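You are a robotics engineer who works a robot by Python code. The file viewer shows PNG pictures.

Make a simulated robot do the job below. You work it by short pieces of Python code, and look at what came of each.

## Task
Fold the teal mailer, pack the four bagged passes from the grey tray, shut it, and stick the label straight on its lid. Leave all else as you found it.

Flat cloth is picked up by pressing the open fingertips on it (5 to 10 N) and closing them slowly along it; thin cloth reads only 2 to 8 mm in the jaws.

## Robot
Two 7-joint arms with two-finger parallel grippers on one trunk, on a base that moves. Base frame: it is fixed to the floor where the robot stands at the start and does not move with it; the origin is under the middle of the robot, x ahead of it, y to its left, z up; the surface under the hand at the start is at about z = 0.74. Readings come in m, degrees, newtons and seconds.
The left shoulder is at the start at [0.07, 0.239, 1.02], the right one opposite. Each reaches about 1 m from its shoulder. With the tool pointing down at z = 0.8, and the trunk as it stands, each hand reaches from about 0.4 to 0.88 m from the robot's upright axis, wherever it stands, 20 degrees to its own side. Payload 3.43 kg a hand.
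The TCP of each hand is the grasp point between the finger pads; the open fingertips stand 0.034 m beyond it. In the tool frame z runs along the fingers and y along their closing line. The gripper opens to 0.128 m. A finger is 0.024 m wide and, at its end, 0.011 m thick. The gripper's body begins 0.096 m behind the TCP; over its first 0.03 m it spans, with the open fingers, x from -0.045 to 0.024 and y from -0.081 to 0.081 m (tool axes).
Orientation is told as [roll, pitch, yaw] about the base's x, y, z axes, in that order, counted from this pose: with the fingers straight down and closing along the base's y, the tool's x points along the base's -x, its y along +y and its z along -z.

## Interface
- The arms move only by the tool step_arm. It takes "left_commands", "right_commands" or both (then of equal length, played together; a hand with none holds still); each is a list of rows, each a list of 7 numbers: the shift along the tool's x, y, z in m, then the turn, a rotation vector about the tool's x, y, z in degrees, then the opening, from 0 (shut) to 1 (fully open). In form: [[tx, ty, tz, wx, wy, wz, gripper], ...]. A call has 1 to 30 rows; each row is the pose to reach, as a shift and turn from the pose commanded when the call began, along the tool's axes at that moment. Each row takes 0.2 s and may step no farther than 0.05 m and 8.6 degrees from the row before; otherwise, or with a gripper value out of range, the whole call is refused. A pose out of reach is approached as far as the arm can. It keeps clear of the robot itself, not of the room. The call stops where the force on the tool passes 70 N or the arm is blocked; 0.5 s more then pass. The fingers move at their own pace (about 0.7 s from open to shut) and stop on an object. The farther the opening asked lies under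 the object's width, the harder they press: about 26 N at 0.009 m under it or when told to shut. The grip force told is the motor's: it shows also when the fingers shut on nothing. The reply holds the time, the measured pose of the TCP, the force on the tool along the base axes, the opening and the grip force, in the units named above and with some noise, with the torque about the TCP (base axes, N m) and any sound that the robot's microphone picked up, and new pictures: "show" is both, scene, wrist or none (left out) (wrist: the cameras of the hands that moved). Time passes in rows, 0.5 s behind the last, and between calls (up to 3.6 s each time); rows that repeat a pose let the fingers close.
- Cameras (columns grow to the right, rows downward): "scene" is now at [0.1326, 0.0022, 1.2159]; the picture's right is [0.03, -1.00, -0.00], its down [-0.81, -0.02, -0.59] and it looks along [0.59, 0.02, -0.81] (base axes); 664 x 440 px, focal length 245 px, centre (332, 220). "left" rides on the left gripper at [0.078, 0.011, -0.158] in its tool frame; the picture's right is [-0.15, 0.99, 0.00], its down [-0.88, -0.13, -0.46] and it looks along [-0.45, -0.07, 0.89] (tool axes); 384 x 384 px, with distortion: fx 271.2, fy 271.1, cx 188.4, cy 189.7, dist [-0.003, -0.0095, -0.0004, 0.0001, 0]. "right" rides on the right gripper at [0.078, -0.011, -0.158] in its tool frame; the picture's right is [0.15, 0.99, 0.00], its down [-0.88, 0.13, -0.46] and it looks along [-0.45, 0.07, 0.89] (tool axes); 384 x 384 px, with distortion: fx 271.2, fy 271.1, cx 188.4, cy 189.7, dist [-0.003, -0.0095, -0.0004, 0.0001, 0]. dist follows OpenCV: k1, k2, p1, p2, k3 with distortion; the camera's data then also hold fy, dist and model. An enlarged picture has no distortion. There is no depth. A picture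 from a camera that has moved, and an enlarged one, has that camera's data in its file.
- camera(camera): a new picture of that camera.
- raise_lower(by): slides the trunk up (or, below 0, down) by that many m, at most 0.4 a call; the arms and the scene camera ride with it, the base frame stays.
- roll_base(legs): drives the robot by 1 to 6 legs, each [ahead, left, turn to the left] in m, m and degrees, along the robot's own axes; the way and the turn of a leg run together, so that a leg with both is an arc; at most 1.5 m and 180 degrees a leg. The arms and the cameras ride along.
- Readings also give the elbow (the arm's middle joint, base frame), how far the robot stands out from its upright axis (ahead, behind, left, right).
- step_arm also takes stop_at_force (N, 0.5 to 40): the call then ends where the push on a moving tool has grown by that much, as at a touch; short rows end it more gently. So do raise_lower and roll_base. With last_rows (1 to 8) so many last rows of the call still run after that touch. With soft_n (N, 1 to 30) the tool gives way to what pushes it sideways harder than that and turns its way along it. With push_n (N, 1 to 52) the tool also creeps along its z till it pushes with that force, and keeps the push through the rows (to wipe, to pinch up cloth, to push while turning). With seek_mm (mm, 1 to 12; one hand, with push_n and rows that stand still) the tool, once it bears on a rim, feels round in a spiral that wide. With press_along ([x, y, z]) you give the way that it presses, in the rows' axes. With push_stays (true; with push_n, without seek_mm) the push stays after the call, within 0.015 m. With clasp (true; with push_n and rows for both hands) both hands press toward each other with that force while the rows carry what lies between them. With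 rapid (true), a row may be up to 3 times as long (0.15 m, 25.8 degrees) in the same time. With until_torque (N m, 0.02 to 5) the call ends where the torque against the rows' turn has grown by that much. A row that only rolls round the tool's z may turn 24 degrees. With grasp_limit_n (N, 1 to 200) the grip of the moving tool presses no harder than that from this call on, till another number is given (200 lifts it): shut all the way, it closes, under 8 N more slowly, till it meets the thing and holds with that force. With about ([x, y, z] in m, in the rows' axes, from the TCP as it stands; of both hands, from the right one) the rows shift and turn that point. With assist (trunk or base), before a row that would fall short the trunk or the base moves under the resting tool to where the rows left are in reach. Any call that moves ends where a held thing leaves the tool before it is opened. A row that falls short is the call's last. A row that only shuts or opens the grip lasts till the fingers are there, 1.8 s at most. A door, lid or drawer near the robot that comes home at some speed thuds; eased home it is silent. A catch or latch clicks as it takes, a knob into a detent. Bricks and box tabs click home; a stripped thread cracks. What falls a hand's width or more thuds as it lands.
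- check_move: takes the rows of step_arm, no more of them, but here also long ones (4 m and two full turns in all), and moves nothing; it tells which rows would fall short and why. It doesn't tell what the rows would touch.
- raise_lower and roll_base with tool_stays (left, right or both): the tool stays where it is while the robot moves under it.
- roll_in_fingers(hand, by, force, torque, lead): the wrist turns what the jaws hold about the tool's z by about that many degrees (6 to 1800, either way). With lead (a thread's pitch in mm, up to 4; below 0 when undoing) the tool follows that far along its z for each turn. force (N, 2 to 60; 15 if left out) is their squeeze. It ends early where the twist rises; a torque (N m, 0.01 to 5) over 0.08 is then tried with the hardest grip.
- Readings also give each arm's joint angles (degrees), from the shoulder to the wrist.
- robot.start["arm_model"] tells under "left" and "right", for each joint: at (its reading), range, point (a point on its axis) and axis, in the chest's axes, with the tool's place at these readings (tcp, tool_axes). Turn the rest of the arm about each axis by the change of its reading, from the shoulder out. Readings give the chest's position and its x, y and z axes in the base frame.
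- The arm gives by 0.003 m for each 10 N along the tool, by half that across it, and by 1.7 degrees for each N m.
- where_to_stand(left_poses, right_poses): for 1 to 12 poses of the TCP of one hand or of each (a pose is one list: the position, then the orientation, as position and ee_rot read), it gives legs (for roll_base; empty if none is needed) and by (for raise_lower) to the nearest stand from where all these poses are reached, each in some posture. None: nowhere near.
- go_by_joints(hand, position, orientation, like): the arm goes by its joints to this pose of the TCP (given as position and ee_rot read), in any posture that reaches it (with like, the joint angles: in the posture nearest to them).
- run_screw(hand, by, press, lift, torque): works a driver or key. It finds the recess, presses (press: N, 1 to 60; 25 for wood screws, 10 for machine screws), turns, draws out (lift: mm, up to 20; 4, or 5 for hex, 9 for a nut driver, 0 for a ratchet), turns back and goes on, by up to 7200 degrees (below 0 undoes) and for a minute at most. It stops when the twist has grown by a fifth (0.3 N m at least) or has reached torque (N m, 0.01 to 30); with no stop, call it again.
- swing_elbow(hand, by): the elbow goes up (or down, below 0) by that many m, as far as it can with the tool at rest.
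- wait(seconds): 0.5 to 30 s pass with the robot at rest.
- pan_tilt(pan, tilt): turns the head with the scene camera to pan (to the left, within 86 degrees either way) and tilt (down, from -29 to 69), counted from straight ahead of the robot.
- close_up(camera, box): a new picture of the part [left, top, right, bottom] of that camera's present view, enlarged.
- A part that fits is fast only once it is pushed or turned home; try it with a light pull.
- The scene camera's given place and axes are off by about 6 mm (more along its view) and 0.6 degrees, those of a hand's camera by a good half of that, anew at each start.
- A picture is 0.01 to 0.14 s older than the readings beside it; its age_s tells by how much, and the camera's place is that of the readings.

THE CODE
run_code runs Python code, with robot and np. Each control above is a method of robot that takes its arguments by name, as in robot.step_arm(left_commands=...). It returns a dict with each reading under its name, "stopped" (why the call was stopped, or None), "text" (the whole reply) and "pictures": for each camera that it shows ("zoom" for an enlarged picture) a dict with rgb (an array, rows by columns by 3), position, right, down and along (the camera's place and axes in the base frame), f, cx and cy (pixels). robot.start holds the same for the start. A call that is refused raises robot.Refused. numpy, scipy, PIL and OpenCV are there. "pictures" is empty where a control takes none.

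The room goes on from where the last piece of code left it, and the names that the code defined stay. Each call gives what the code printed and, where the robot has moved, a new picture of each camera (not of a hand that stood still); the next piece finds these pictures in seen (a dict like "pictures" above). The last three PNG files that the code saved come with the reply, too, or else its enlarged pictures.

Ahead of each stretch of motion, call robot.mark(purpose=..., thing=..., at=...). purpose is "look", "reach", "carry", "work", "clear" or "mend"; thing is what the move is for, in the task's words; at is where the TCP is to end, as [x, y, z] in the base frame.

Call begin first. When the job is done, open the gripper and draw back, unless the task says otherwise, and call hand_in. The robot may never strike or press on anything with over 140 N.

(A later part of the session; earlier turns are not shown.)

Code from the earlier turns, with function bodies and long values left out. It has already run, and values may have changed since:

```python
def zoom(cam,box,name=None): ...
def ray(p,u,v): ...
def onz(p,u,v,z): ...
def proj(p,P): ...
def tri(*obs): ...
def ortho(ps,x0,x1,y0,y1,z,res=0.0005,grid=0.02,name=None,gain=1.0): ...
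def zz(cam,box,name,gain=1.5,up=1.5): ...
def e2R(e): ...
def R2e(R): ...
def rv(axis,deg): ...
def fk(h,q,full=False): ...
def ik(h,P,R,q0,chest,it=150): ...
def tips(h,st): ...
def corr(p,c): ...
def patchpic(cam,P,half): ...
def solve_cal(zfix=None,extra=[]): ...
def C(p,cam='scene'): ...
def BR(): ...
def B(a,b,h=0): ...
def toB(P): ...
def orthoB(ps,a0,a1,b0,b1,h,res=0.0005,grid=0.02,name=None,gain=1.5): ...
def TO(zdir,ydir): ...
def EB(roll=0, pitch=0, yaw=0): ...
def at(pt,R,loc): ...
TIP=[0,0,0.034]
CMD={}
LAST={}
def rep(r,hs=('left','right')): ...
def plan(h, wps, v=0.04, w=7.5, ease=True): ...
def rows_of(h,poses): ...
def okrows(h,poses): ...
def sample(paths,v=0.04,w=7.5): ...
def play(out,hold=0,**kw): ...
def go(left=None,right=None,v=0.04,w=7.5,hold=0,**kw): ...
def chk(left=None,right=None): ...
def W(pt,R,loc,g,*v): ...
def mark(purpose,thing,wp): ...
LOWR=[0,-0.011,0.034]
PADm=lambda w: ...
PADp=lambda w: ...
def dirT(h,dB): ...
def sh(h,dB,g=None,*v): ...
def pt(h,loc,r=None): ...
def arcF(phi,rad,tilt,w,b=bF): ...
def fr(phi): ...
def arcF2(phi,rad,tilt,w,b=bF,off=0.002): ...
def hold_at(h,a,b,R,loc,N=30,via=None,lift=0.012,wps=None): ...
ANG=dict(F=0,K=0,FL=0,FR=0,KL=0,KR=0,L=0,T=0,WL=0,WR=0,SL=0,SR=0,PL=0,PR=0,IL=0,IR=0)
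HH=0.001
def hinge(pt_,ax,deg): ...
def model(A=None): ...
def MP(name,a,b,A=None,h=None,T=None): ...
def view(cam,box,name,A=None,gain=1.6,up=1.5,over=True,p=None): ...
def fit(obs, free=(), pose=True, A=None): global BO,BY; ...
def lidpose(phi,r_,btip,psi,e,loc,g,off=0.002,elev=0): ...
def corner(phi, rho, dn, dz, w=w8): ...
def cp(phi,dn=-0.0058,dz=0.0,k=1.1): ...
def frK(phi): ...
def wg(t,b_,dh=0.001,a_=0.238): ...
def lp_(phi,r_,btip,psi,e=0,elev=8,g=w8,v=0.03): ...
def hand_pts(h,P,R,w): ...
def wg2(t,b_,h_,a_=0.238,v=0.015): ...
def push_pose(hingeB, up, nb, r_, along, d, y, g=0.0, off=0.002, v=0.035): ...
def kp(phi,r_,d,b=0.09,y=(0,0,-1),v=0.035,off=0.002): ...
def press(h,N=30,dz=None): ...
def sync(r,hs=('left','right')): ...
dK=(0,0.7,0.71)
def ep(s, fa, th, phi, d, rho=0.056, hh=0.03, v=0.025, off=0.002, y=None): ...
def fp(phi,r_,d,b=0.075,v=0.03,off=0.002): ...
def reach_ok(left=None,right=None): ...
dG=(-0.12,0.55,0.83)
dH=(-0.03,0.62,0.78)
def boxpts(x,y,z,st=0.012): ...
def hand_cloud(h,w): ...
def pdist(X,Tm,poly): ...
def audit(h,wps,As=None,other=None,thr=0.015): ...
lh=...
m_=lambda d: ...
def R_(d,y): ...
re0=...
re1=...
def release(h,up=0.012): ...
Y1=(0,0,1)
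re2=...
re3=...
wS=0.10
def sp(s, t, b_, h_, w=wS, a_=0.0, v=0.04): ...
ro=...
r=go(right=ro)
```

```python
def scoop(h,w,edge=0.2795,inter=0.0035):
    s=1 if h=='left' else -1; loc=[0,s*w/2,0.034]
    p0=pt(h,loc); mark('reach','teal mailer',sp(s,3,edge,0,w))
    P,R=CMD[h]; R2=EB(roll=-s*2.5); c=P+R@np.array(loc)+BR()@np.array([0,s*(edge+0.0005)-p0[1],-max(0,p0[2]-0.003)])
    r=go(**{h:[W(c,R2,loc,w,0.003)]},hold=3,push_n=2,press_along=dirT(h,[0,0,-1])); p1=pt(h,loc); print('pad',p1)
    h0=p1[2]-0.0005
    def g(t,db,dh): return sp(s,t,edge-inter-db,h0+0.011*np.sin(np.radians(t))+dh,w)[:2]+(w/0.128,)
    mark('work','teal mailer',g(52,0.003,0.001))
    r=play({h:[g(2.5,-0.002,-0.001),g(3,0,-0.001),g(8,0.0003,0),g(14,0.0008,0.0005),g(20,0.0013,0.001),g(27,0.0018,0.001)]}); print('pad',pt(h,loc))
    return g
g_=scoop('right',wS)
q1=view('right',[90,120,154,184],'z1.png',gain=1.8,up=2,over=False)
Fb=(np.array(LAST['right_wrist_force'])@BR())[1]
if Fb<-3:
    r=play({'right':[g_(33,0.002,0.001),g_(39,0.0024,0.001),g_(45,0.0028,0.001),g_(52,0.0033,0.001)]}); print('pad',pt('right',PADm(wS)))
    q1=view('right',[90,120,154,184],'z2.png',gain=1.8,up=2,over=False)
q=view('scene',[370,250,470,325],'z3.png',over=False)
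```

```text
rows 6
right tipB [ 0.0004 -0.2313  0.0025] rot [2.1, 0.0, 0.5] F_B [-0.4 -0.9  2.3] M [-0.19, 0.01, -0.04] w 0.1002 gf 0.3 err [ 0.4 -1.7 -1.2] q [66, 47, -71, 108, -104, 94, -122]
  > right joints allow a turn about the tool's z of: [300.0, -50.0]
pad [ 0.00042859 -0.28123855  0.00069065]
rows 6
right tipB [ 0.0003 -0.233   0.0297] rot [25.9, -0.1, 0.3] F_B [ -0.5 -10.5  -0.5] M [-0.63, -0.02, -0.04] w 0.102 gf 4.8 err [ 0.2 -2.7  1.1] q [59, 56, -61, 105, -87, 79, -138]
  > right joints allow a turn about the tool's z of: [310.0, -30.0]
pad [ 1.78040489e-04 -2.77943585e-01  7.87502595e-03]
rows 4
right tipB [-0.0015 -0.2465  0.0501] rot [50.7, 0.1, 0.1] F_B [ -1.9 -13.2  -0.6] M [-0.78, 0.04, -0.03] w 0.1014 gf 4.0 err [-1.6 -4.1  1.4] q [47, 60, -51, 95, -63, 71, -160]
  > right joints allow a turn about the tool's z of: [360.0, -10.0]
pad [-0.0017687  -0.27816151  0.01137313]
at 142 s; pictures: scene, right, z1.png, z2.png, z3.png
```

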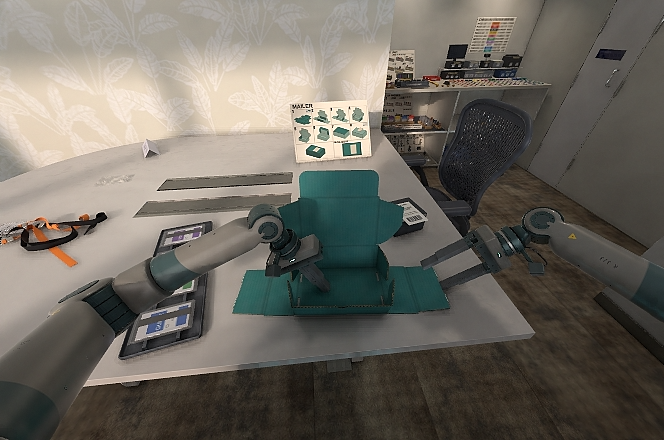

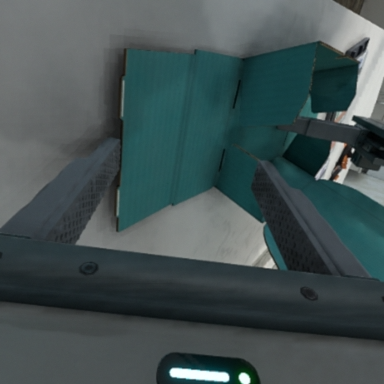

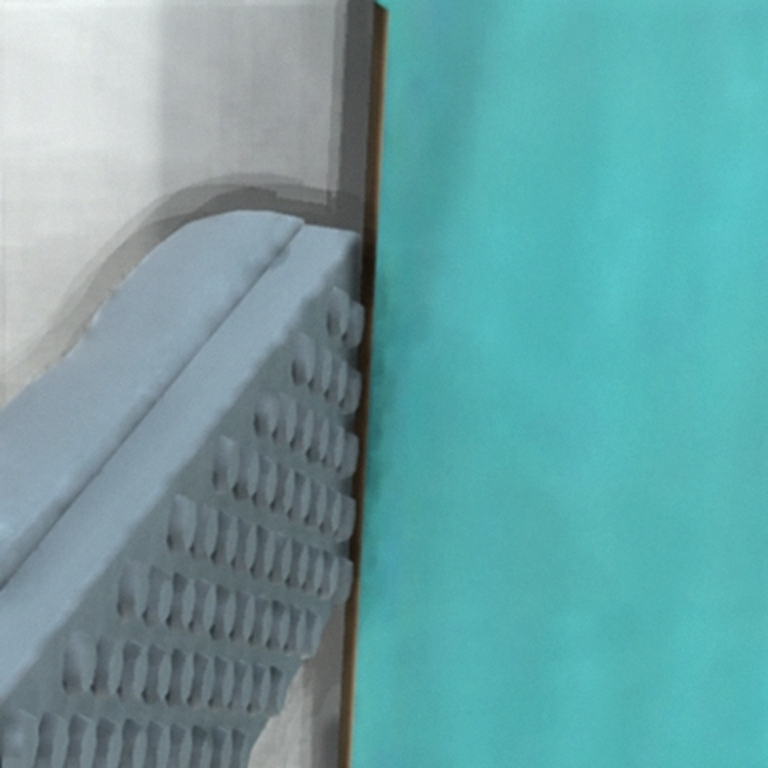

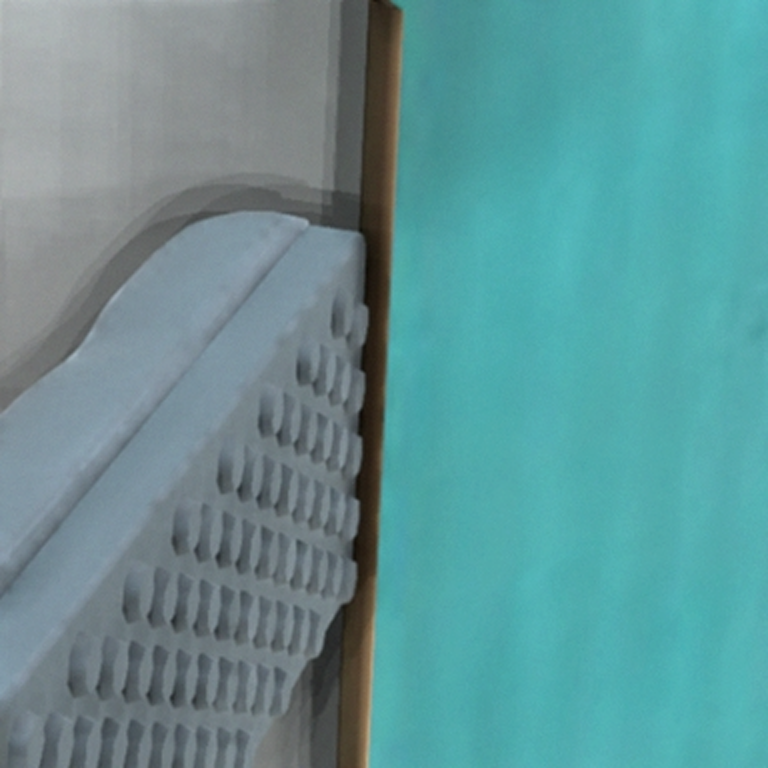

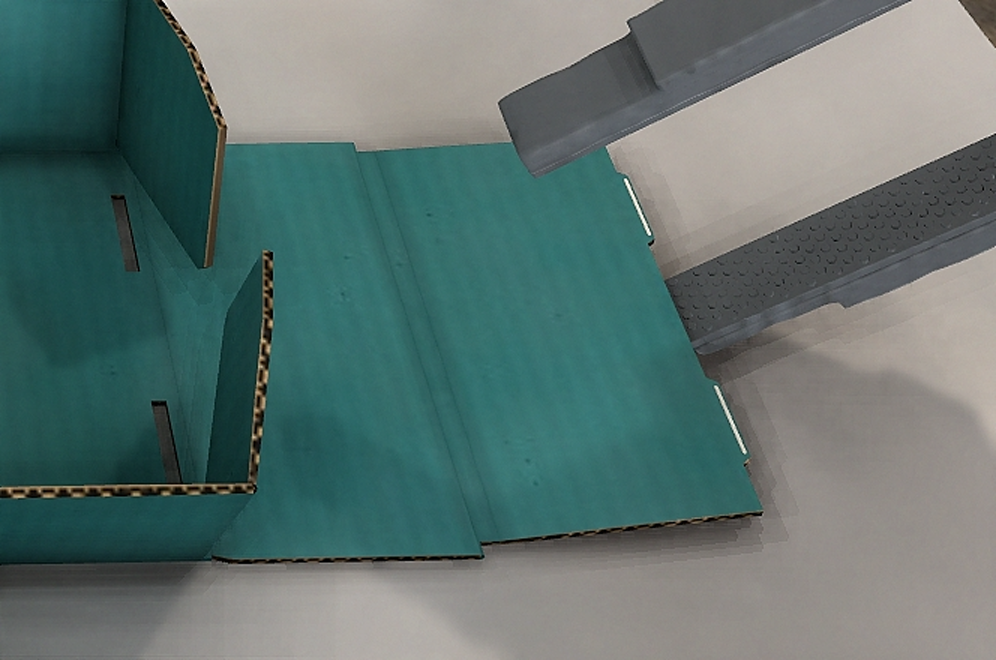

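```python
def ia(th,t,rad=0.074,bc=0.1995,s=-1,w=wS):
    f=np.radians(th); return sp(s,t,bc+rad*np.cos(f),0.0003+rad*np.sin(f),w)[:2]+(w/0.128,)
ps=[ia(11,53),ia(15,54),ia(19,55),ia(23,56),ia(27,56)]
mark('work','teal mailer',ps[-1])
r=play({'right':ps}); print('pad',pt('right',PADm(wS)))
q1=view('right',[80,110,176,206],'z2.png',gain=1.8,up=2,over=False)
q=view('scene',[370,250,470,325],'z3.png',over=False)
```

```text
rows 5
right tipB [-0.0004 -0.2423  0.079 ] rot [54.6, 0.0, 0.1] F_B [  0.  -11.9   4. ] M [-0.71, 0.05, -0.02] w 0.1007 gf 2.6 err [-0.6 -4.3  4.3] q [47, 61, -48, 95, -59, 72, -161]
  > right joints allow a turn about the tool's z of: [360.0, -10.0]
pad [-0.00061758 -0.27126123  0.03824805]
at 143 s; pictures: scene, right, z2.png, z3.png
```

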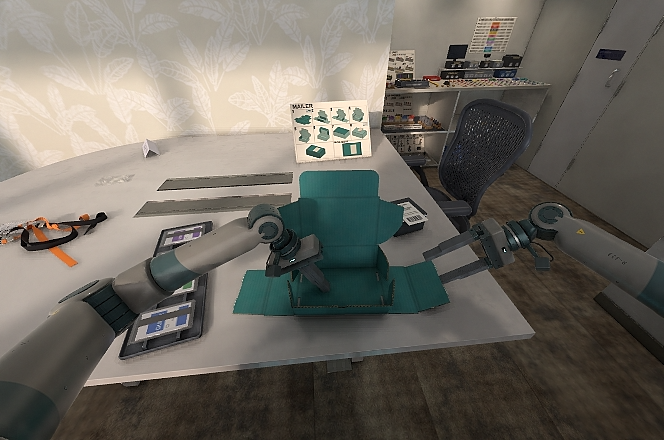

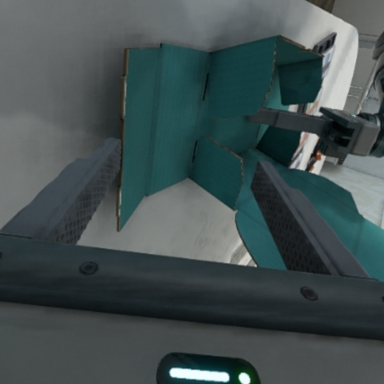

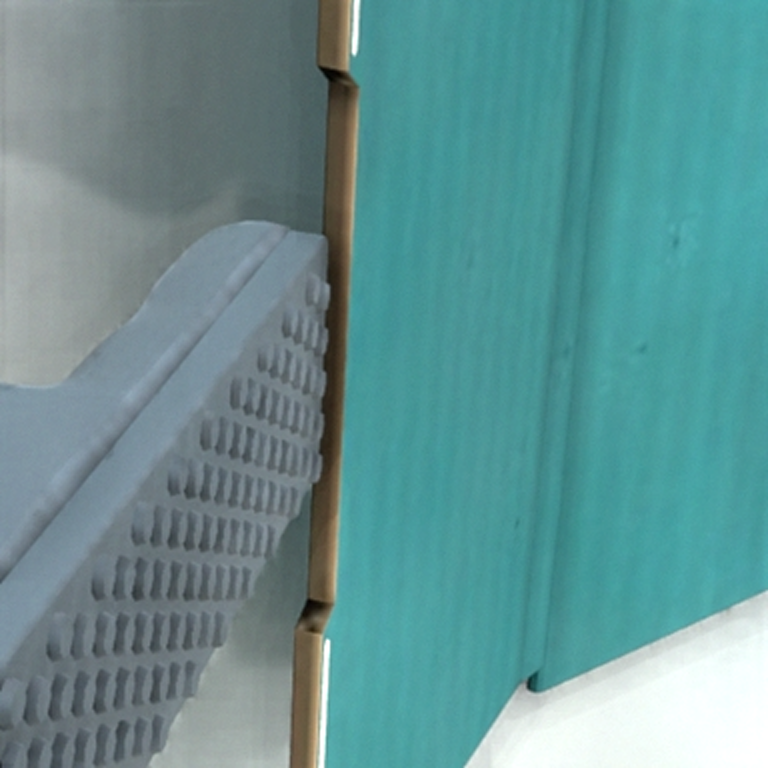

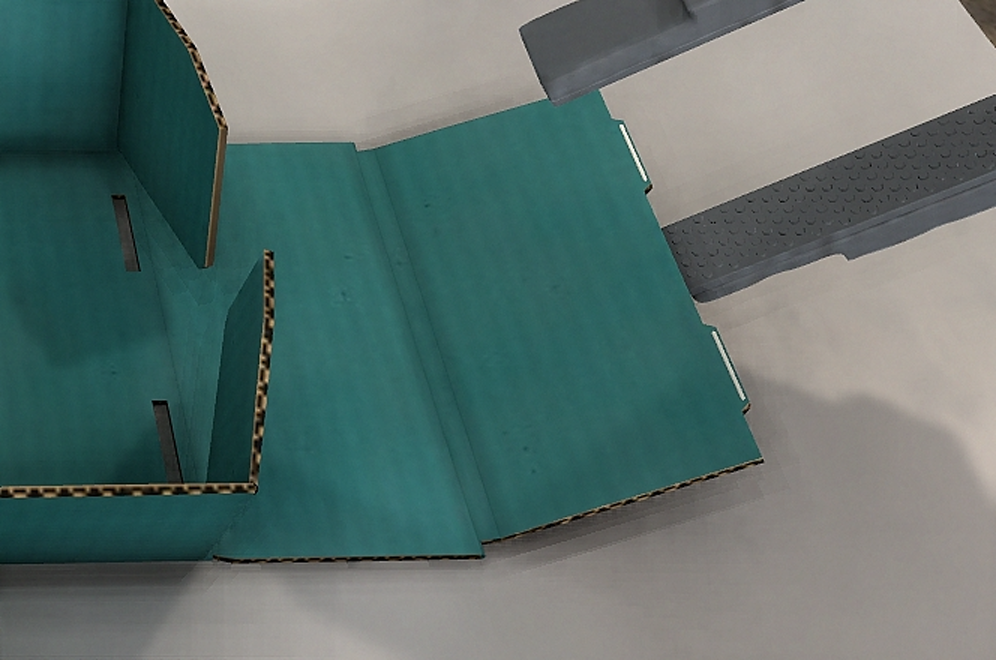

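```python
P0,Ra=CMD['right']; locS=np.array(PADm(wS)); c=P0+Ra@locS
def wig(ro,ya,adv=0.0):
    R=Ra@rv([0,1,0],ya)@rv([0,0,1],ro); return (c+BR()@np.array([0,np.cos(.47),-np.sin(.47)])*adv-R@locS,R,wS/0.128)
ps=[wig(5,1),wig(6.5,7),wig(6.5,13,0.0003),wig(6.5,18,0.0008)]
audit('right',[(p[0],p[1],wS) for p in ps[-1:]],dict(PR=13,IR=14))
mark('work','teal mailer',ps[-1])
r=play({'right':ps}); print('pad',pt('right',PADm(wS)))
q1=view('right',[80,110,176,206],'z2.png',gain=1.8,up=2,over=False)
```

```text
[  54   47  -48   74  -58   97 -160] e0.000 elbz 0.94 tip [ 0.005 -0.235  0.074] bodyh 0.079  f-IR:0
rows 4
right tipB [ 0.0068 -0.2433  0.0757] rot [54.5, 15.8, 11.2] F_B [ -0.8 -16.4   5.3] M [-1.01, 0.07, 0.11] w 0.1011 gf 2.8 err [ 1.4 -7.2  2.9] q [57, 50, -54, 76, -56, 95, -160]
  > right joints allow a turn about the tool's z of: [360.0, -10.0]
pad [ 0.00137778 -0.27385333  0.03653423]
at 145 s; pictures: scene, right, z2.png
```

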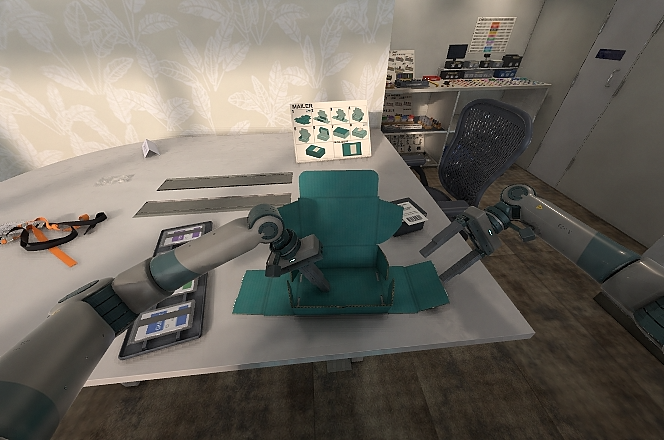

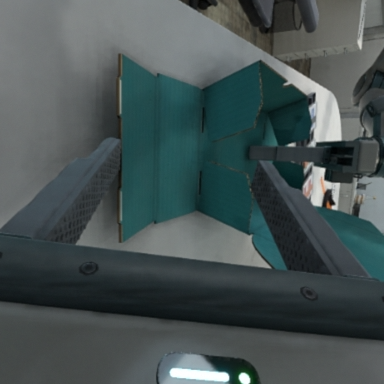

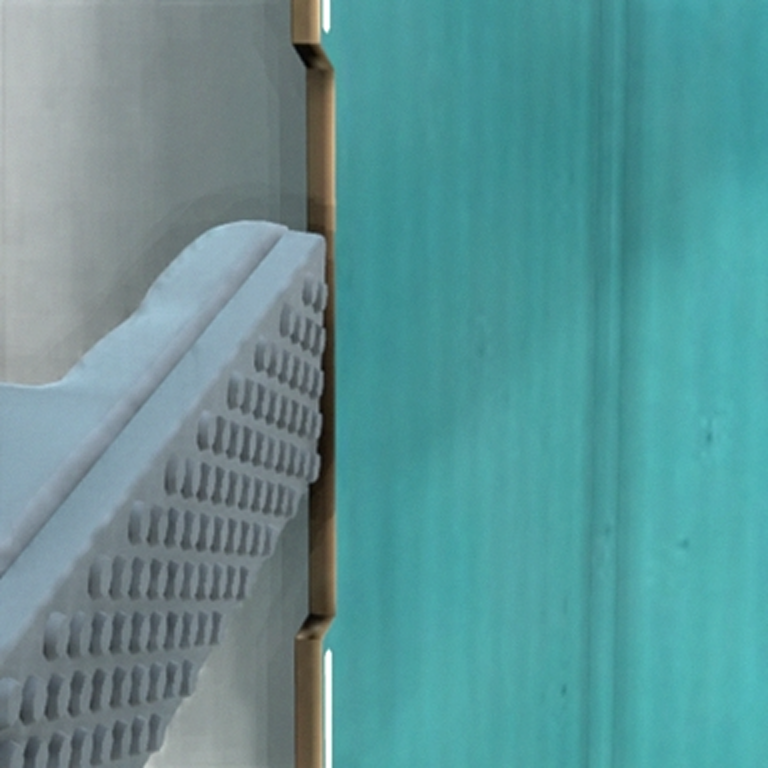

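```python
def ia2(th,t,rad,ro=0,ya=0):
    P,R,g=ia(th,t,rad); c=P+R@locS; R=R@rv([0,1,0],ya)@rv([0,0,1],ro); return (c-R@locS,R,g)
up=[ia2(29,53,0.0755,4.5,12),ia2(33,49,0.076,2.5,6),ia2(39,44,0.0755),ia2(47,38,0.075),ia2(55,32,0.075),ia2(63,27,0.075),ia2(70,24,0.075)]
mark('work','teal mailer',up[-1])
r=play({'right':up}); print('pad',pt('right',PADm(wS)))
q=view('scene',[370,235,470,325],'z1.png',over=False)
dn=[ia2(62,27,0.076),ia2(53,31,0.077),ia2(44,35,0.0785),ia2(35,39,0.081),ia2(26,43,0.085),ia2(17,46,0.087),ia2(12,48,0.086)]
r=play({'right':dn}); print('pad',pt('right',PADm(wS)))
q=view('scene',[370,235,470,325],'z2.png',over=False)
q1=view('right',[40,40,296,296],'z3.png',gain=1.8,up=2,over=False)
```

```text
rows 7
right tipB [ 0.0007 -0.1796  0.0942] rot [23.3, -0.2, 0.2] F_B [ 3.5 -3.6  8.6] M [-0.51, -0.18, 0.1] w 0.1002 gf 0.8 err [0.6 0.3 3.2] q [68, 51, -62, 109, -87, 85, -126]
  > right joints allow a turn about the tool's z of: [300.0, -40.0]
pad [ 0.00062417 -0.22549268  0.07439586]
rows 7
right tipB [-0.0009 -0.2491  0.0566] rot [47.9, -0.2, 0.6] F_B [-0.5  0.5  0.1] M [0.02, 0.01, 0.01] w 0.1002 gf 0.1 err [-0.9  1.1  1.3] q [49, 61, -52, 96, -65, 72, -159]
  > right joints allow a turn about the tool's z of: [360.0, -10.0]
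pad [-0.0007112  -0.28260265  0.01950707]
at 149 s; pictures: scene, right, z1.png, z2.png, z3.png
```

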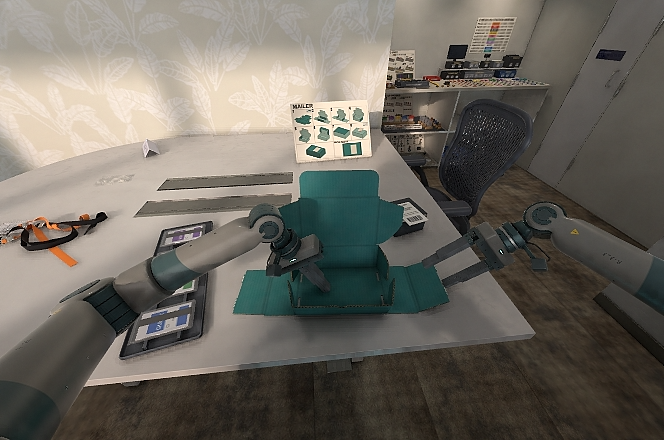

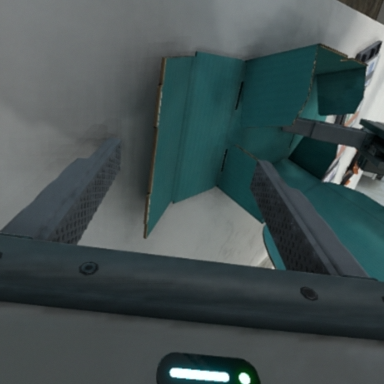

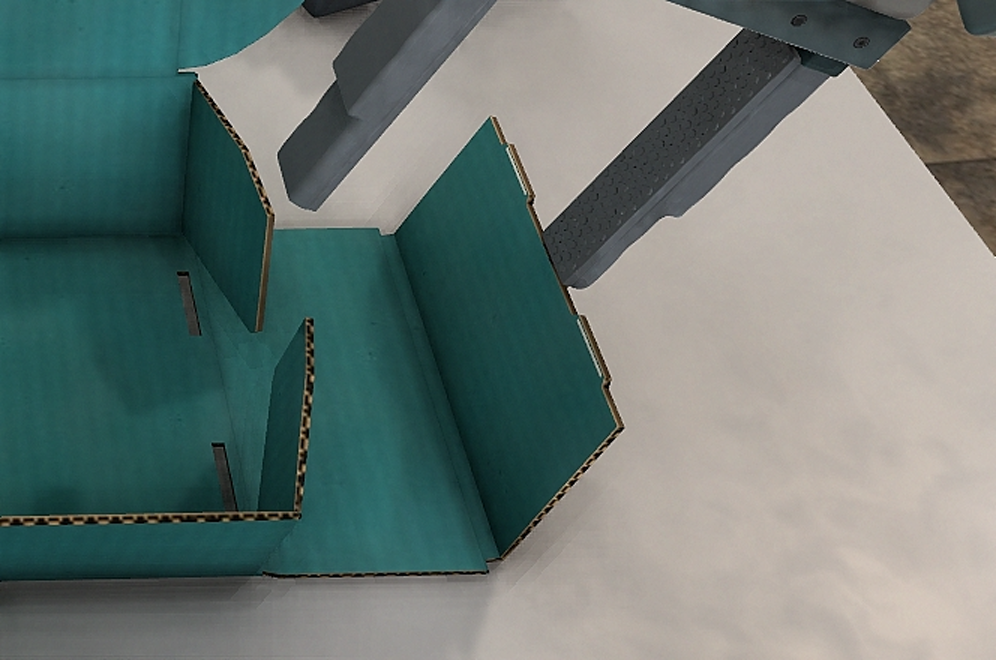

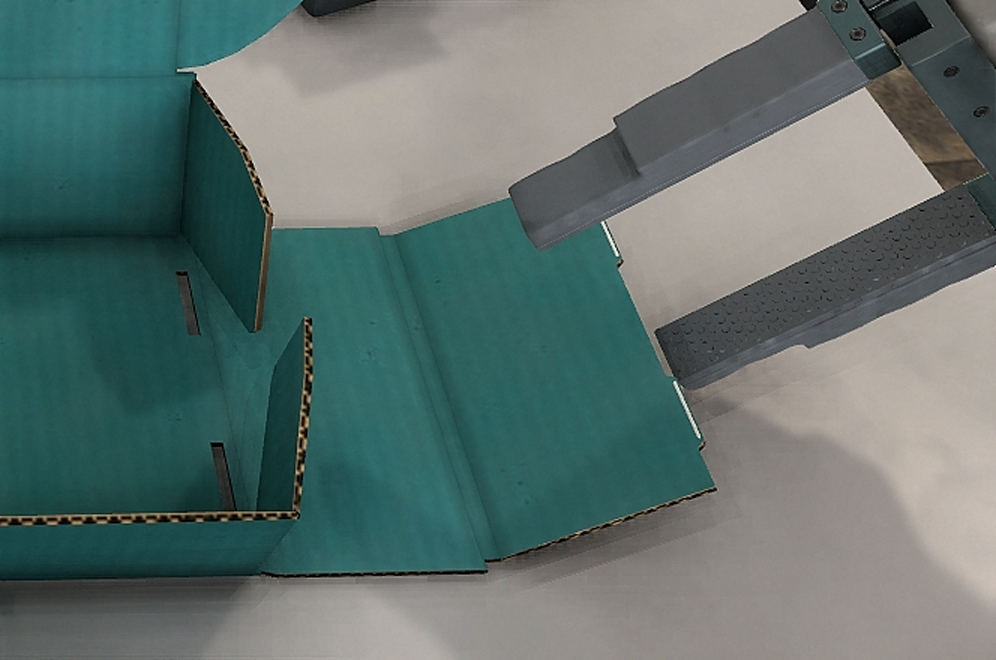

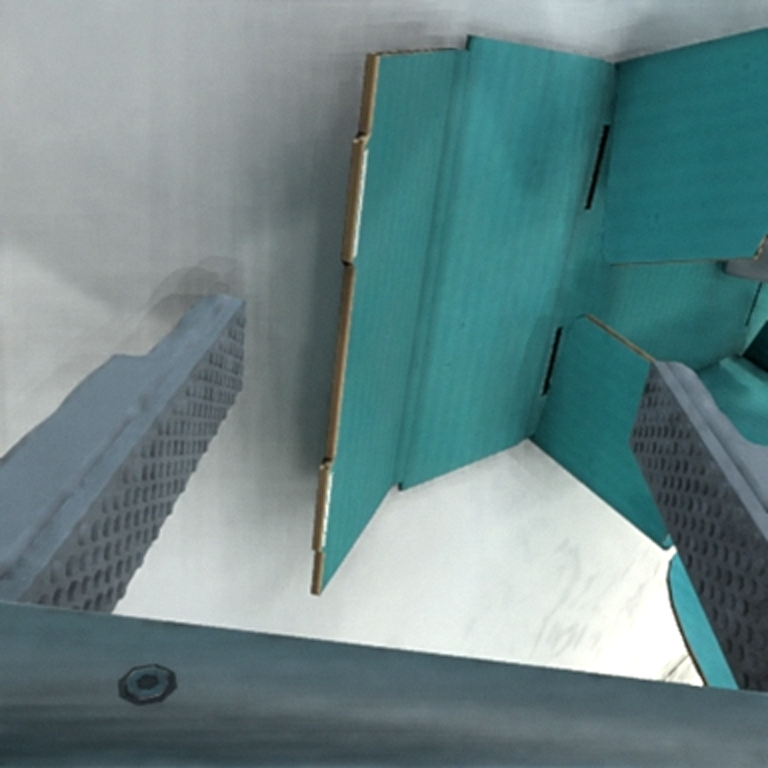

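```python
ANG.update(PR=5,IR=25)
fit([(q,'base',.0406,-.112,188,303),(q,'SR',.078,-.197,378,228),(q,'SR',-.078,-.197,487,572),(q,'SR',-.078,-.1225,272,575),(q,'IR',-.071,-.2795,716,489),(q,'K',.155,-.1155,195,76),(q,'F',-.155,-.1155,297,516),(q,'KR',.137,-.187,271,213),(q,'FR',-.137,-.187,308,319)],free=['IR','K','F','KR','FR'])
def sa(s,phi,r_,t,w,off=0.002,v=0.02):
    f=np.radians(phi); return sp(s,t,0.1185+r_*np.cos(f)+off*np.sin(f),HH+r_*np.sin(f)-off*np.cos(f),w,v=v)
sr=[sp(-1,53,0.26,0.0125,wS,v=0.02),sp(-1,54,0.222,0.012,wS,v=0.02),sa(-1,12,0.098,54,wS,v=0.012),sa(-1,24,0.084,53,0.105,off=0.004),sa(-1,40,0.07,50,0.11,off=0.004),sa(-1,65,0.066,43,0.12),sa(-1,85,0.066,35,0.125),sa(-1,93,0.066,33,0.128,v=0.008)]
audit('right',sr,[dict(SR=0),dict(SR=0),dict(SR=8,IR=40),dict(SR=24,IR=30),dict(SR=40),dict(SR=65,KR=85,FR=85),dict(SR=85,KR=90,FR=90),dict(SR=93,KR=92,FR=92)],other=CMD['left']+(0,))
reach_ok(right=sr)
```

```text
BO [ 0.4889 -0.0192  0.7398] BY 0.18 {'IR': np.float64(24.3), 'K': np.float64(77.5), 'F': np.float64(71.2), 'KR': np.float64(76.9), 'FR': np.float64(75.6)} res [-0.5  0.5 -0.8  0.2 -1.3  0.2  0.   0.9  1.6 -0.8  0.8 -3.5 -0.  -0.2
  0.2  1.3 -0.1  0.5]
[  35   51  -29   94  -72   82 -156] e0.000 elbz 0.89 tip [ 0.    -0.23   0.052] bodyh 0.077  hands:235
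[  36   49  -31   97  -74   79 -152] e0.000 elbz 0.88 tip [ 0.    -0.193  0.052] bodyh 0.075  f-IR:0 hands:199
[  37   49  -32   98  -74   78 -151] e0.000 elbz 0.89 tip [ 0.    -0.185  0.06 ] bodyh 0.082  f-PR:13 f-IR:6 hands:191
[  40   49  -36  100  -74   76 -147] e0.000 elbz 0.90 tip [-0.    -0.165  0.073] bodyh 0.096  f-SR:6 f-PR:4 f-IR:4 hands:167
[  48   50  -45  104  -75   72 -141] e0.000 elbz 0.93 tip [-0.    -0.139  0.085] bodyh 0.113  f-SR:3 f-PR:4 f-IR:5 hands:136
[  62   50  -62  107  -77   68 -131] e0.000 elbz 0.98 tip [-0.    -0.104  0.101] bodyh 0.143  f-SR:2 f-PR:5 f-IR:8 hands:92
[  74   46  -75  109  -81   67 -122] e0.000 elbz 1.03 tip [ 0.    -0.075  0.102] bodyh 0.163  f-KR:12 f-SR:2 f-PR:8 f-IR:11 hands:54
[  76   44  -77  109  -82   67 -119] e0.000 elbz 1.04 tip [ 0.    -0.063  0.102] bodyh 0.167  f-FR:11 f-KR:7 f-SR:2 f-PR:9 f-IR:13 hands:40
every row is in reach
at 149 s; pictures: scene
```

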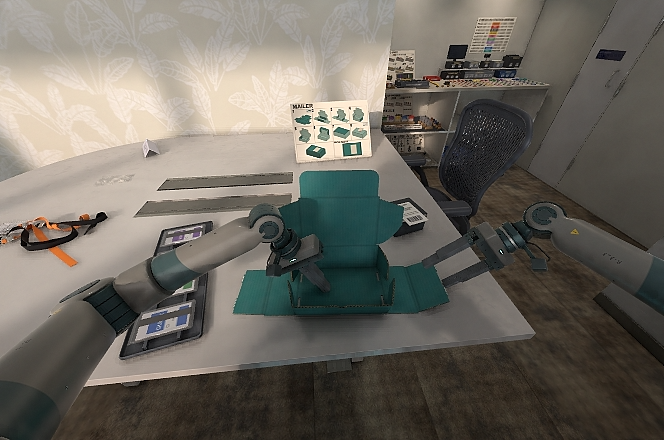

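```python
sr=[sp(-1,53,0.26,0.0125,wS,v=0.02),sp(-1,54,0.222,0.012,wS,v=0.02),sa(-1,12,0.098,54,wS,v=0.01),sa(-1,24,0.084,53,wS,off=0.004,v=0.012),sa(-1,40,0.07,50,wS,off=0.004,v=0.015)]
sr2=[sa(-1,65,0.066,45,wS),sa(-1,85,0.066,41,wS),sa(-1,92,0.066,40,wS,v=0.008)]
mark('work','teal mailer',sr2[-1])
r=go(right=sr)
q=view('scene',[350,225,470,325],'z1.png',A=dict(SR=40))
if np.linalg.norm(LAST['right_wrist_force'])<9:
    r=go(right=sr2,hold=1)
    q=view('scene',[330,225,450,325],'z2.png',A=dict(SR=92,KR=90,FR=90))
```

```text
rows 8
right tipB [-0.0004 -0.1407  0.0821] rot [49.5, 0.2, 0.2] F_B [-0.5 -1.5 -1.1] M [-0.04, -0.05, 0.04] w 0.1005 gf 1.1 err [-0.3  2.   1.1] q [54, 54, -56, 104, -71, 66, -143]
  > right joints allow a turn about the tool's z of: [360.0, -30.0]
rows 6
right tipB [-0.0007 -0.0818  0.0984] rot [39.8, 0.2, 0.2] F_B [-0.3 -3.3  0.1] M [-0.19, -0.02, 0.01] w 0.1006 gf 1.5 err [-0.6 -1.8 -0.7] q [64, 46, -62, 109, -82, 70, -125]
  > right joints allow a turn about the tool's z of: [300.0, -40.0]
at 152 s; pictures: scene, right, z1.png, z2.png
```

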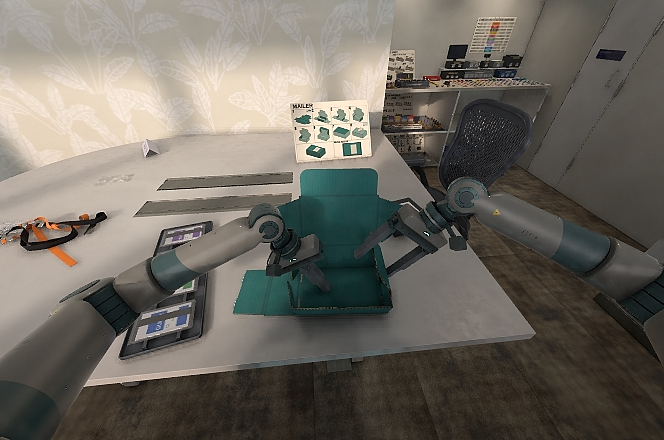

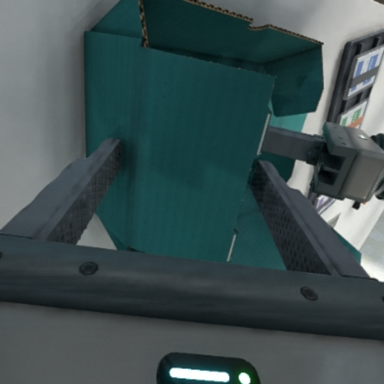

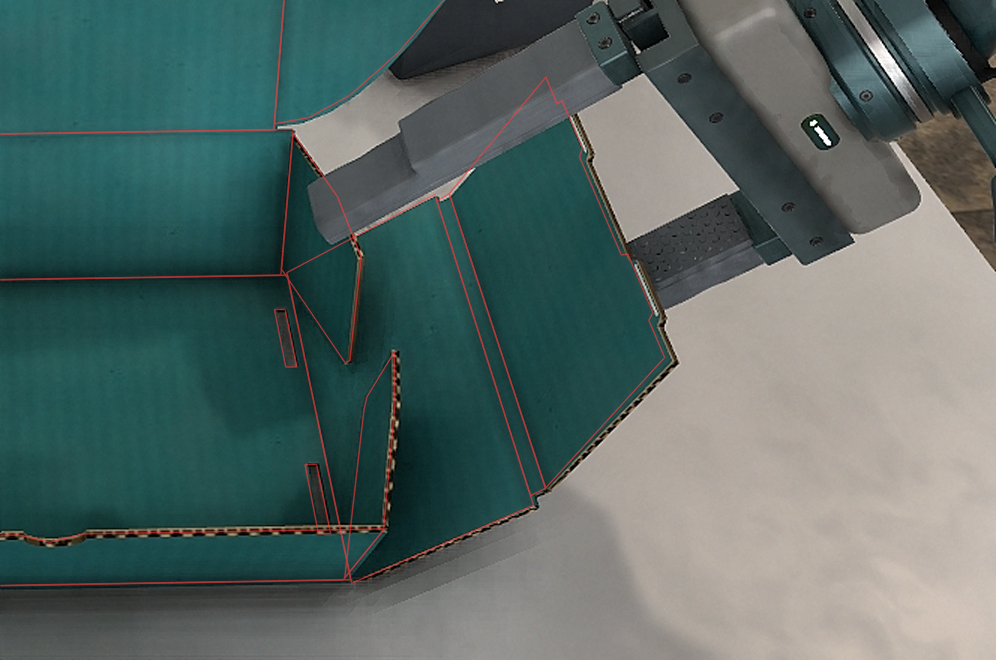

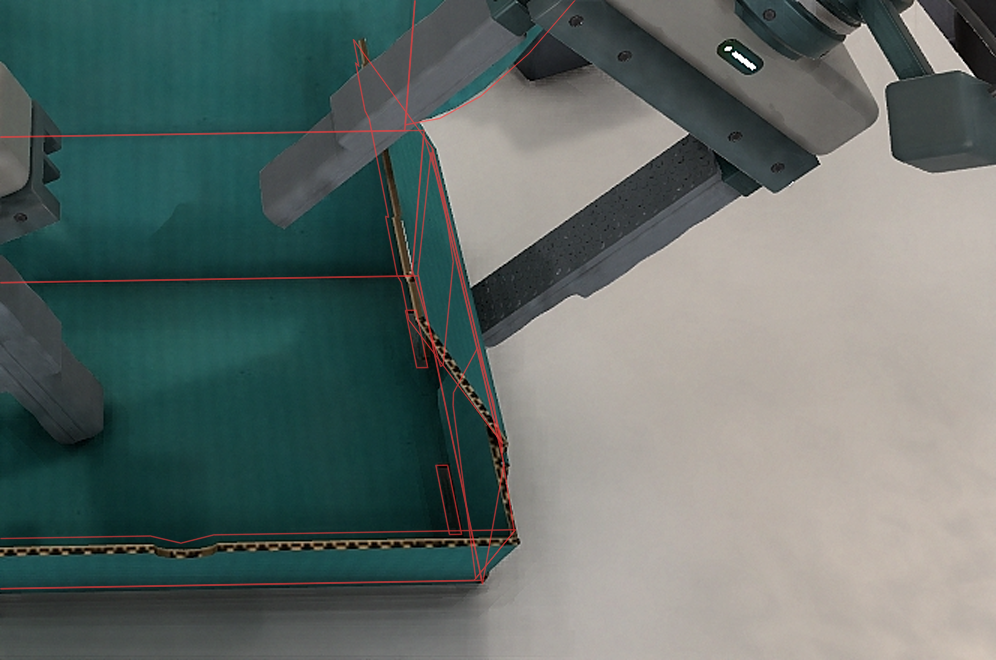

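```python
bk=[sa(-1,70,0.066,40,wS,v=0.025),sa(-1,48,0.066,42,wS,off=0.004,v=0.025),sp(-1,36,0.20,0.055,wS,v=0.025)]
audit('right',bk,[dict(SR=70),dict(SR=48),dict(SR=48)])
mark('clear','teal mailer',bk[-1])
r=go(right=bk)
q=view('scene',[220,200,470,345],'z2.png',A=dict(SR=48))
```

```text
[  66   50  -66  107  -79   67 -130] e0.000 elbz 1.00 tip [ 0.    -0.105  0.094] bodyh 0.151  f-KR:13 f-SR:1 f-PR:6 f-IR:8
[  60   51  -61  106  -78   68 -135] e0.000 elbz 0.97 tip [-0.    -0.128  0.081] bodyh 0.133  f-SR:3 f-PR:4 f-IR:4
[  66   54  -67  106  -78   70 -134] e0.000 elbz 1.01 tip [ 0.    -0.16   0.084] bodyh 0.150 
rows 4
right tipB [-0.0006 -0.1576  0.0858] rot [36.3, 0.1, 0.2] F_B [-0.1 -0.1 -0.7] M [-0.01, 0.02, -0.01] w 0.0999 gf 0.1 err [-0.5  1.8  1.3] q [62, 53, -61, 107, -80, 74, -133]
  > right joints allow a turn about the tool's z of: [310.0, -40.0]
at 154 s; pictures: scene, right, z2.png
```

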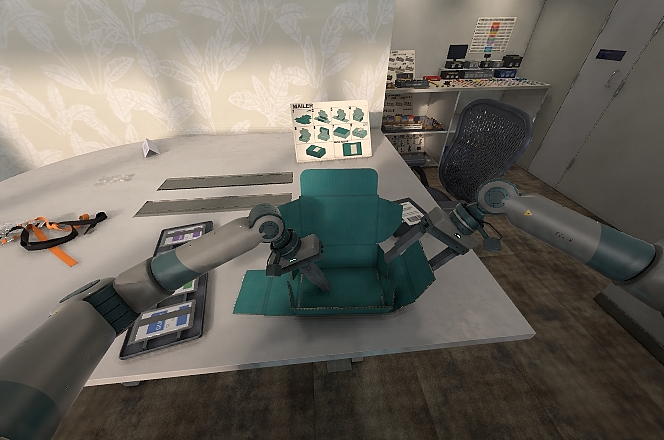

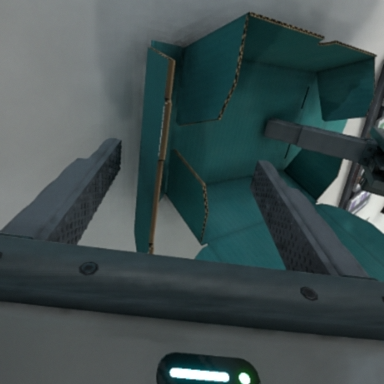

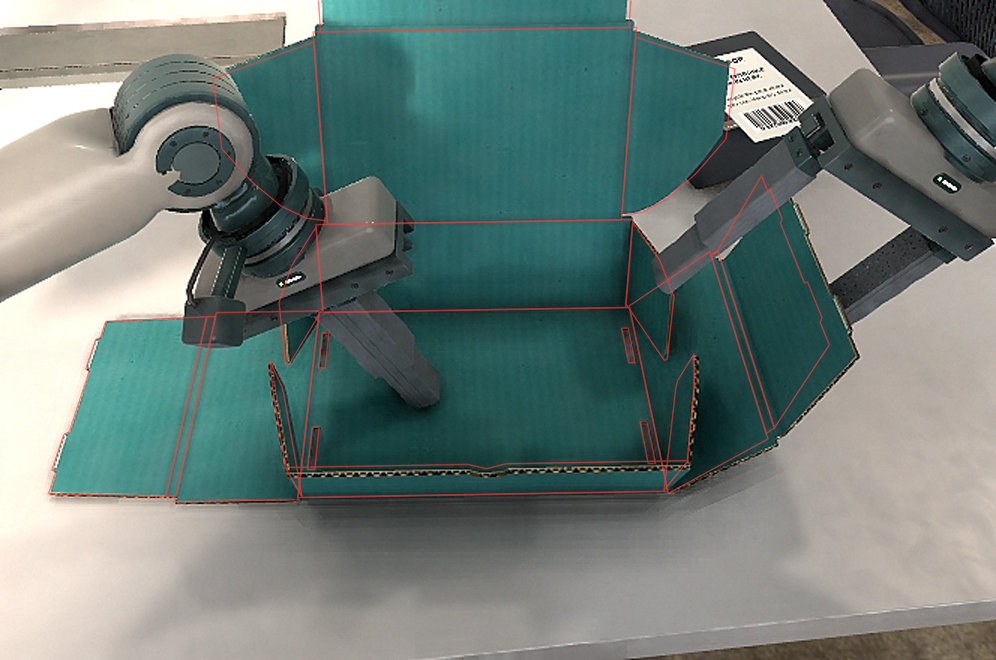

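```python
ANG.update(SR=41,IR=18,PR=4)
fit([(q,'base',.0406,-.112,629,345),(q,'base',.0406,.112,325,349),(q,'IL',-.071,.2795,49,494),(q,'SL',-.078,.197,177,502),(q,'SR',-.078,-.197,779,444),(q,'IR',-.071,-.2795,858,356),(q,'IR',.071,-.2795,793,200),(q,'L',.304,-.107,632,24),(q,'L',.304,.107,316,27),(q,'F',-.155,-.1155,690,467),(q,'F',-.155,.1155,288,472),(q,'FR',-.137,-.187,696,357),(q,'FL',-.137,.187,271,364)],free=['SR','IR','K','F','FR','FL'])
RH2=EB(roll=16)
rp=[sp(-1,30,0.228,0.11,wS),sp(-1,22,0.205,0.158,0.06),W(B(0,-0.11,0.15),EB(roll=18),TIP,0),W(B(-0.003,-0.06,0.07),RH2,TIP,0),W(B(-0.003,-0.05,0.009),RH2,LOWR,0,0.025)]
lp=[W(B(0,0.055,0.06),EB(roll=-24),TIP,0),W(B(0,0.10,0.115),EB(roll=-16),TIP,0.0),W(B(0,0.18,0.10),EB(roll=-9),TIP,0.04),sp(1,4,0.28,0.03,wS),sp(1,3,0.2855,0.006,wS,v=0.015)]
audit('right',rp,other=lp[1]); audit('left',lp,other=rp[-1])
r=release('left')
out=sample({'left':lp,'right':rp})
audit('right',[(P,R,g*0.128) for P,R,g in out['right']][:8])
print(reach_ok(lp,rp))
```

```text
BO [ 0.4894 -0.0197  0.7398] BY 0.23 {'SR': np.float64(37.7), 'IR': np.float64(26.6), 'K': np.float64(75.2), 'F': np.float64(68.5), 'FR': np.float64(75.6), 'FL': np.float64(76.6)} res [-0.1 -0.5 -0.8  0.7  0.3 -0.5 -1.5 -0.8  1.9  3.5  4.2  3.7 -3.2 -9.2
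  2.2 -1.7 -0.8  0.1 -0.3 -0.6 -2.3  1.5  0.3 -1.2 -0.3 -1.4]
[  78   55  -74  107  -75   76 -131] e0.000 elbz 1.06 tip [ 0.    -0.185  0.135] bodyh 0.214  hands:225
[  91   52  -83  108  -75   79 -125] e0.000 elbz 1.11 tip [ 0.    -0.177  0.169] bodyh 0.265  hands:224
[  93   43  -88  108  -79   77 -115] e0.000 elbz 1.12 tip [ 0.   -0.11  0.15] bodyh 0.254  hands:165
[  86   36  -91  108  -89   73 -109] e0.000 elbz 1.08 tip [-0.003 -0.06   0.07 ] bodyh 0.177  hands:115
[  80   33  -92  105  -95   70 -108] e0.000 elbz 1.04 tip [-0.003 -0.039  0.012] bodyh 0.119  f-base:8 hands:108
[ 77  34 -81 107  88 -72  71] e0.000 elbz 1.03 tip [-0.     0.055  0.06 ] bodyh 0.152  hands:72
[ 89  36 -87 108  95 -77  72] e0.000 elbz 1.10 tip [0.    0.1   0.115] bodyh 0.222  hands:108
[ 91  42 -91 109  94 -81  67] e0.000 elbz 1.11 tip [-0.    0.18  0.1 ] bodyh 0.218  hands:163
[ 84  45 -93 108  86 -82  64] e0.000 elbz 1.07 tip [0.    0.23  0.033] bodyh 0.158  hands:183
[ 82  44 -92 108  83 -81  64] e0.000 elbz 1.06 tip [0.    0.236 0.009] bodyh 0.135  f-SL:10 f-IL:7 hands:188
rows 2
left tipB [-0.0028  0.0344  0.0126] rot [-27.8, 0.2, 0.2] F_B [ 0.8 -0.   0. ] M [-0.01, 0.02, 0.02] w 0.0 gf 20.6 err [-2.5  1.6 -3.8] q [58, 30, -63, 107, 77, -80, 67]
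  > left joints allow a turn about the tool's z of: [240.0, -120.0]
[  73   56  -70  107  -75   74 -133] e0.000 elbz 1.04 tip [-0.    -0.18   0.117] bodyh 0.191 
[  84   55  -77  107  -75   77 -129] e0.000 elbz 1.08 tip [-0.    -0.184  0.151] bodyh 0.237  f-IR:11
[  91   51  -84  108  -75   79 -123] e0.000 elbz 1.12 tip [ 0.    -0.172  0.169] bodyh 0.266 
[  93   46  -86  109  -77   78 -118] e0.000 elbz 1.12 tip [ 0.    -0.135  0.16 ] bodyh 0.261 
[  93   42  -88  109  -80   77 -114] e0.000 elbz 1.12 tip [-0.    -0.103  0.145] bodyh 0.249 
[  90   39  -89  109  -83   75 -111] e0.000 elbz 1.11 tip [-0.002 -0.081  0.114] bodyh 0.220 
[  87   36  -91  108  -88   73 -109] e0.000 elbz 1.09 tip [-0.003 -0.064  0.079] bodyh 0.186 
[  84   35  -91  108  -90   72 -108] e0.000 elbz 1.07 tip [-0.003 -0.053  0.053] bodyh 0.160 
every row is in reach
True
at 155 s; pictures: scene, left
```

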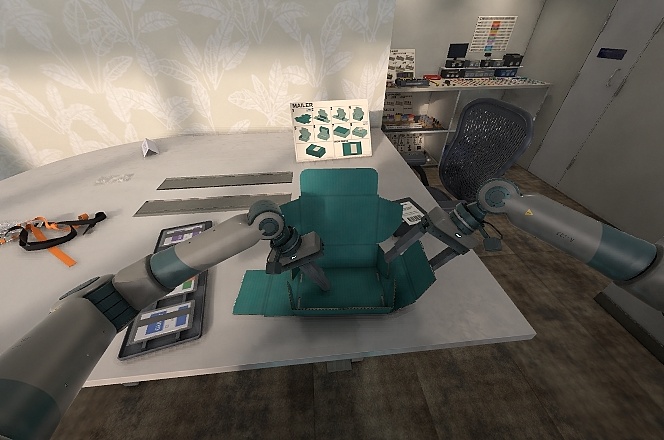

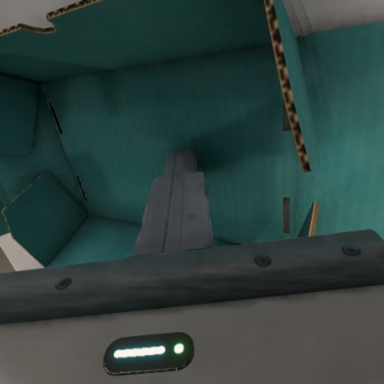

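```python
rp=[sp(-1,30,0.233,0.11,wS),sp(-1,23,0.218,0.168,0.07),W(B(0,-0.115,0.16),EB(roll=18),TIP,0),W(B(-0.003,-0.06,0.07),RH2,TIP,0),W(B(-0.003,-0.05,0.009),RH2,LOWR,0,0.025)]
mark('reach','teal mailer',lp[-1])
r=go(left=lp,right=rp); sync(r,('right',)); r=press('right',28)
q1=view('left',[150,60,342,252],'z1.png',gain=1.6,up=2.5)
q=view('scene',[220,200,470,345],'z2.png')
```

```text
rows 10
left tipB [-0.001   0.2343  0.0108] rot [-3.3, -0.2, 0.4] F_B [ 0.8 -0.  -0.7] M [0.01, -0.03, -0.02] w 0.1006 gf 0.1 err [-1.1 -1.1  2.1] q [64, 43, -68, 109, 75, -97, 62]
right tipB [-0.0047 -0.0388  0.0136] rot [16.2, 0.0, 0.0] F_B [0.7 0.6 0.5] M [0.0, 0.01, 0.0] w 0.0 gf 19.1 err [-1.7  0.5  1.5] q [68, 32, -75, 108, -102, 83, -108]
  > left joints allow a turn about the tool's z of: [230.0, -110.0]
  > right joints allow a turn about the tool's z of: [290.0, -60.0]
rows 6
right tipB [-0.0055 -0.0383  0.004 ] rot [16.6, -0.1, 0.1] F_B [-3.2 -1.1 28.6] M [0.02, 0.15, 0.01] w 0.0 gf 19.1 err [-0.9  0.3 -1.1] q [67, 32, -75, 107, -102, 82, -109]
  > right joints allow a turn about the tool's z of: [290.0, -60.0]
low [-0.00555372 -0.04884667  0.00087451]
at 160 s; pictures: scene, right, left, z1.png, z2.png
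```

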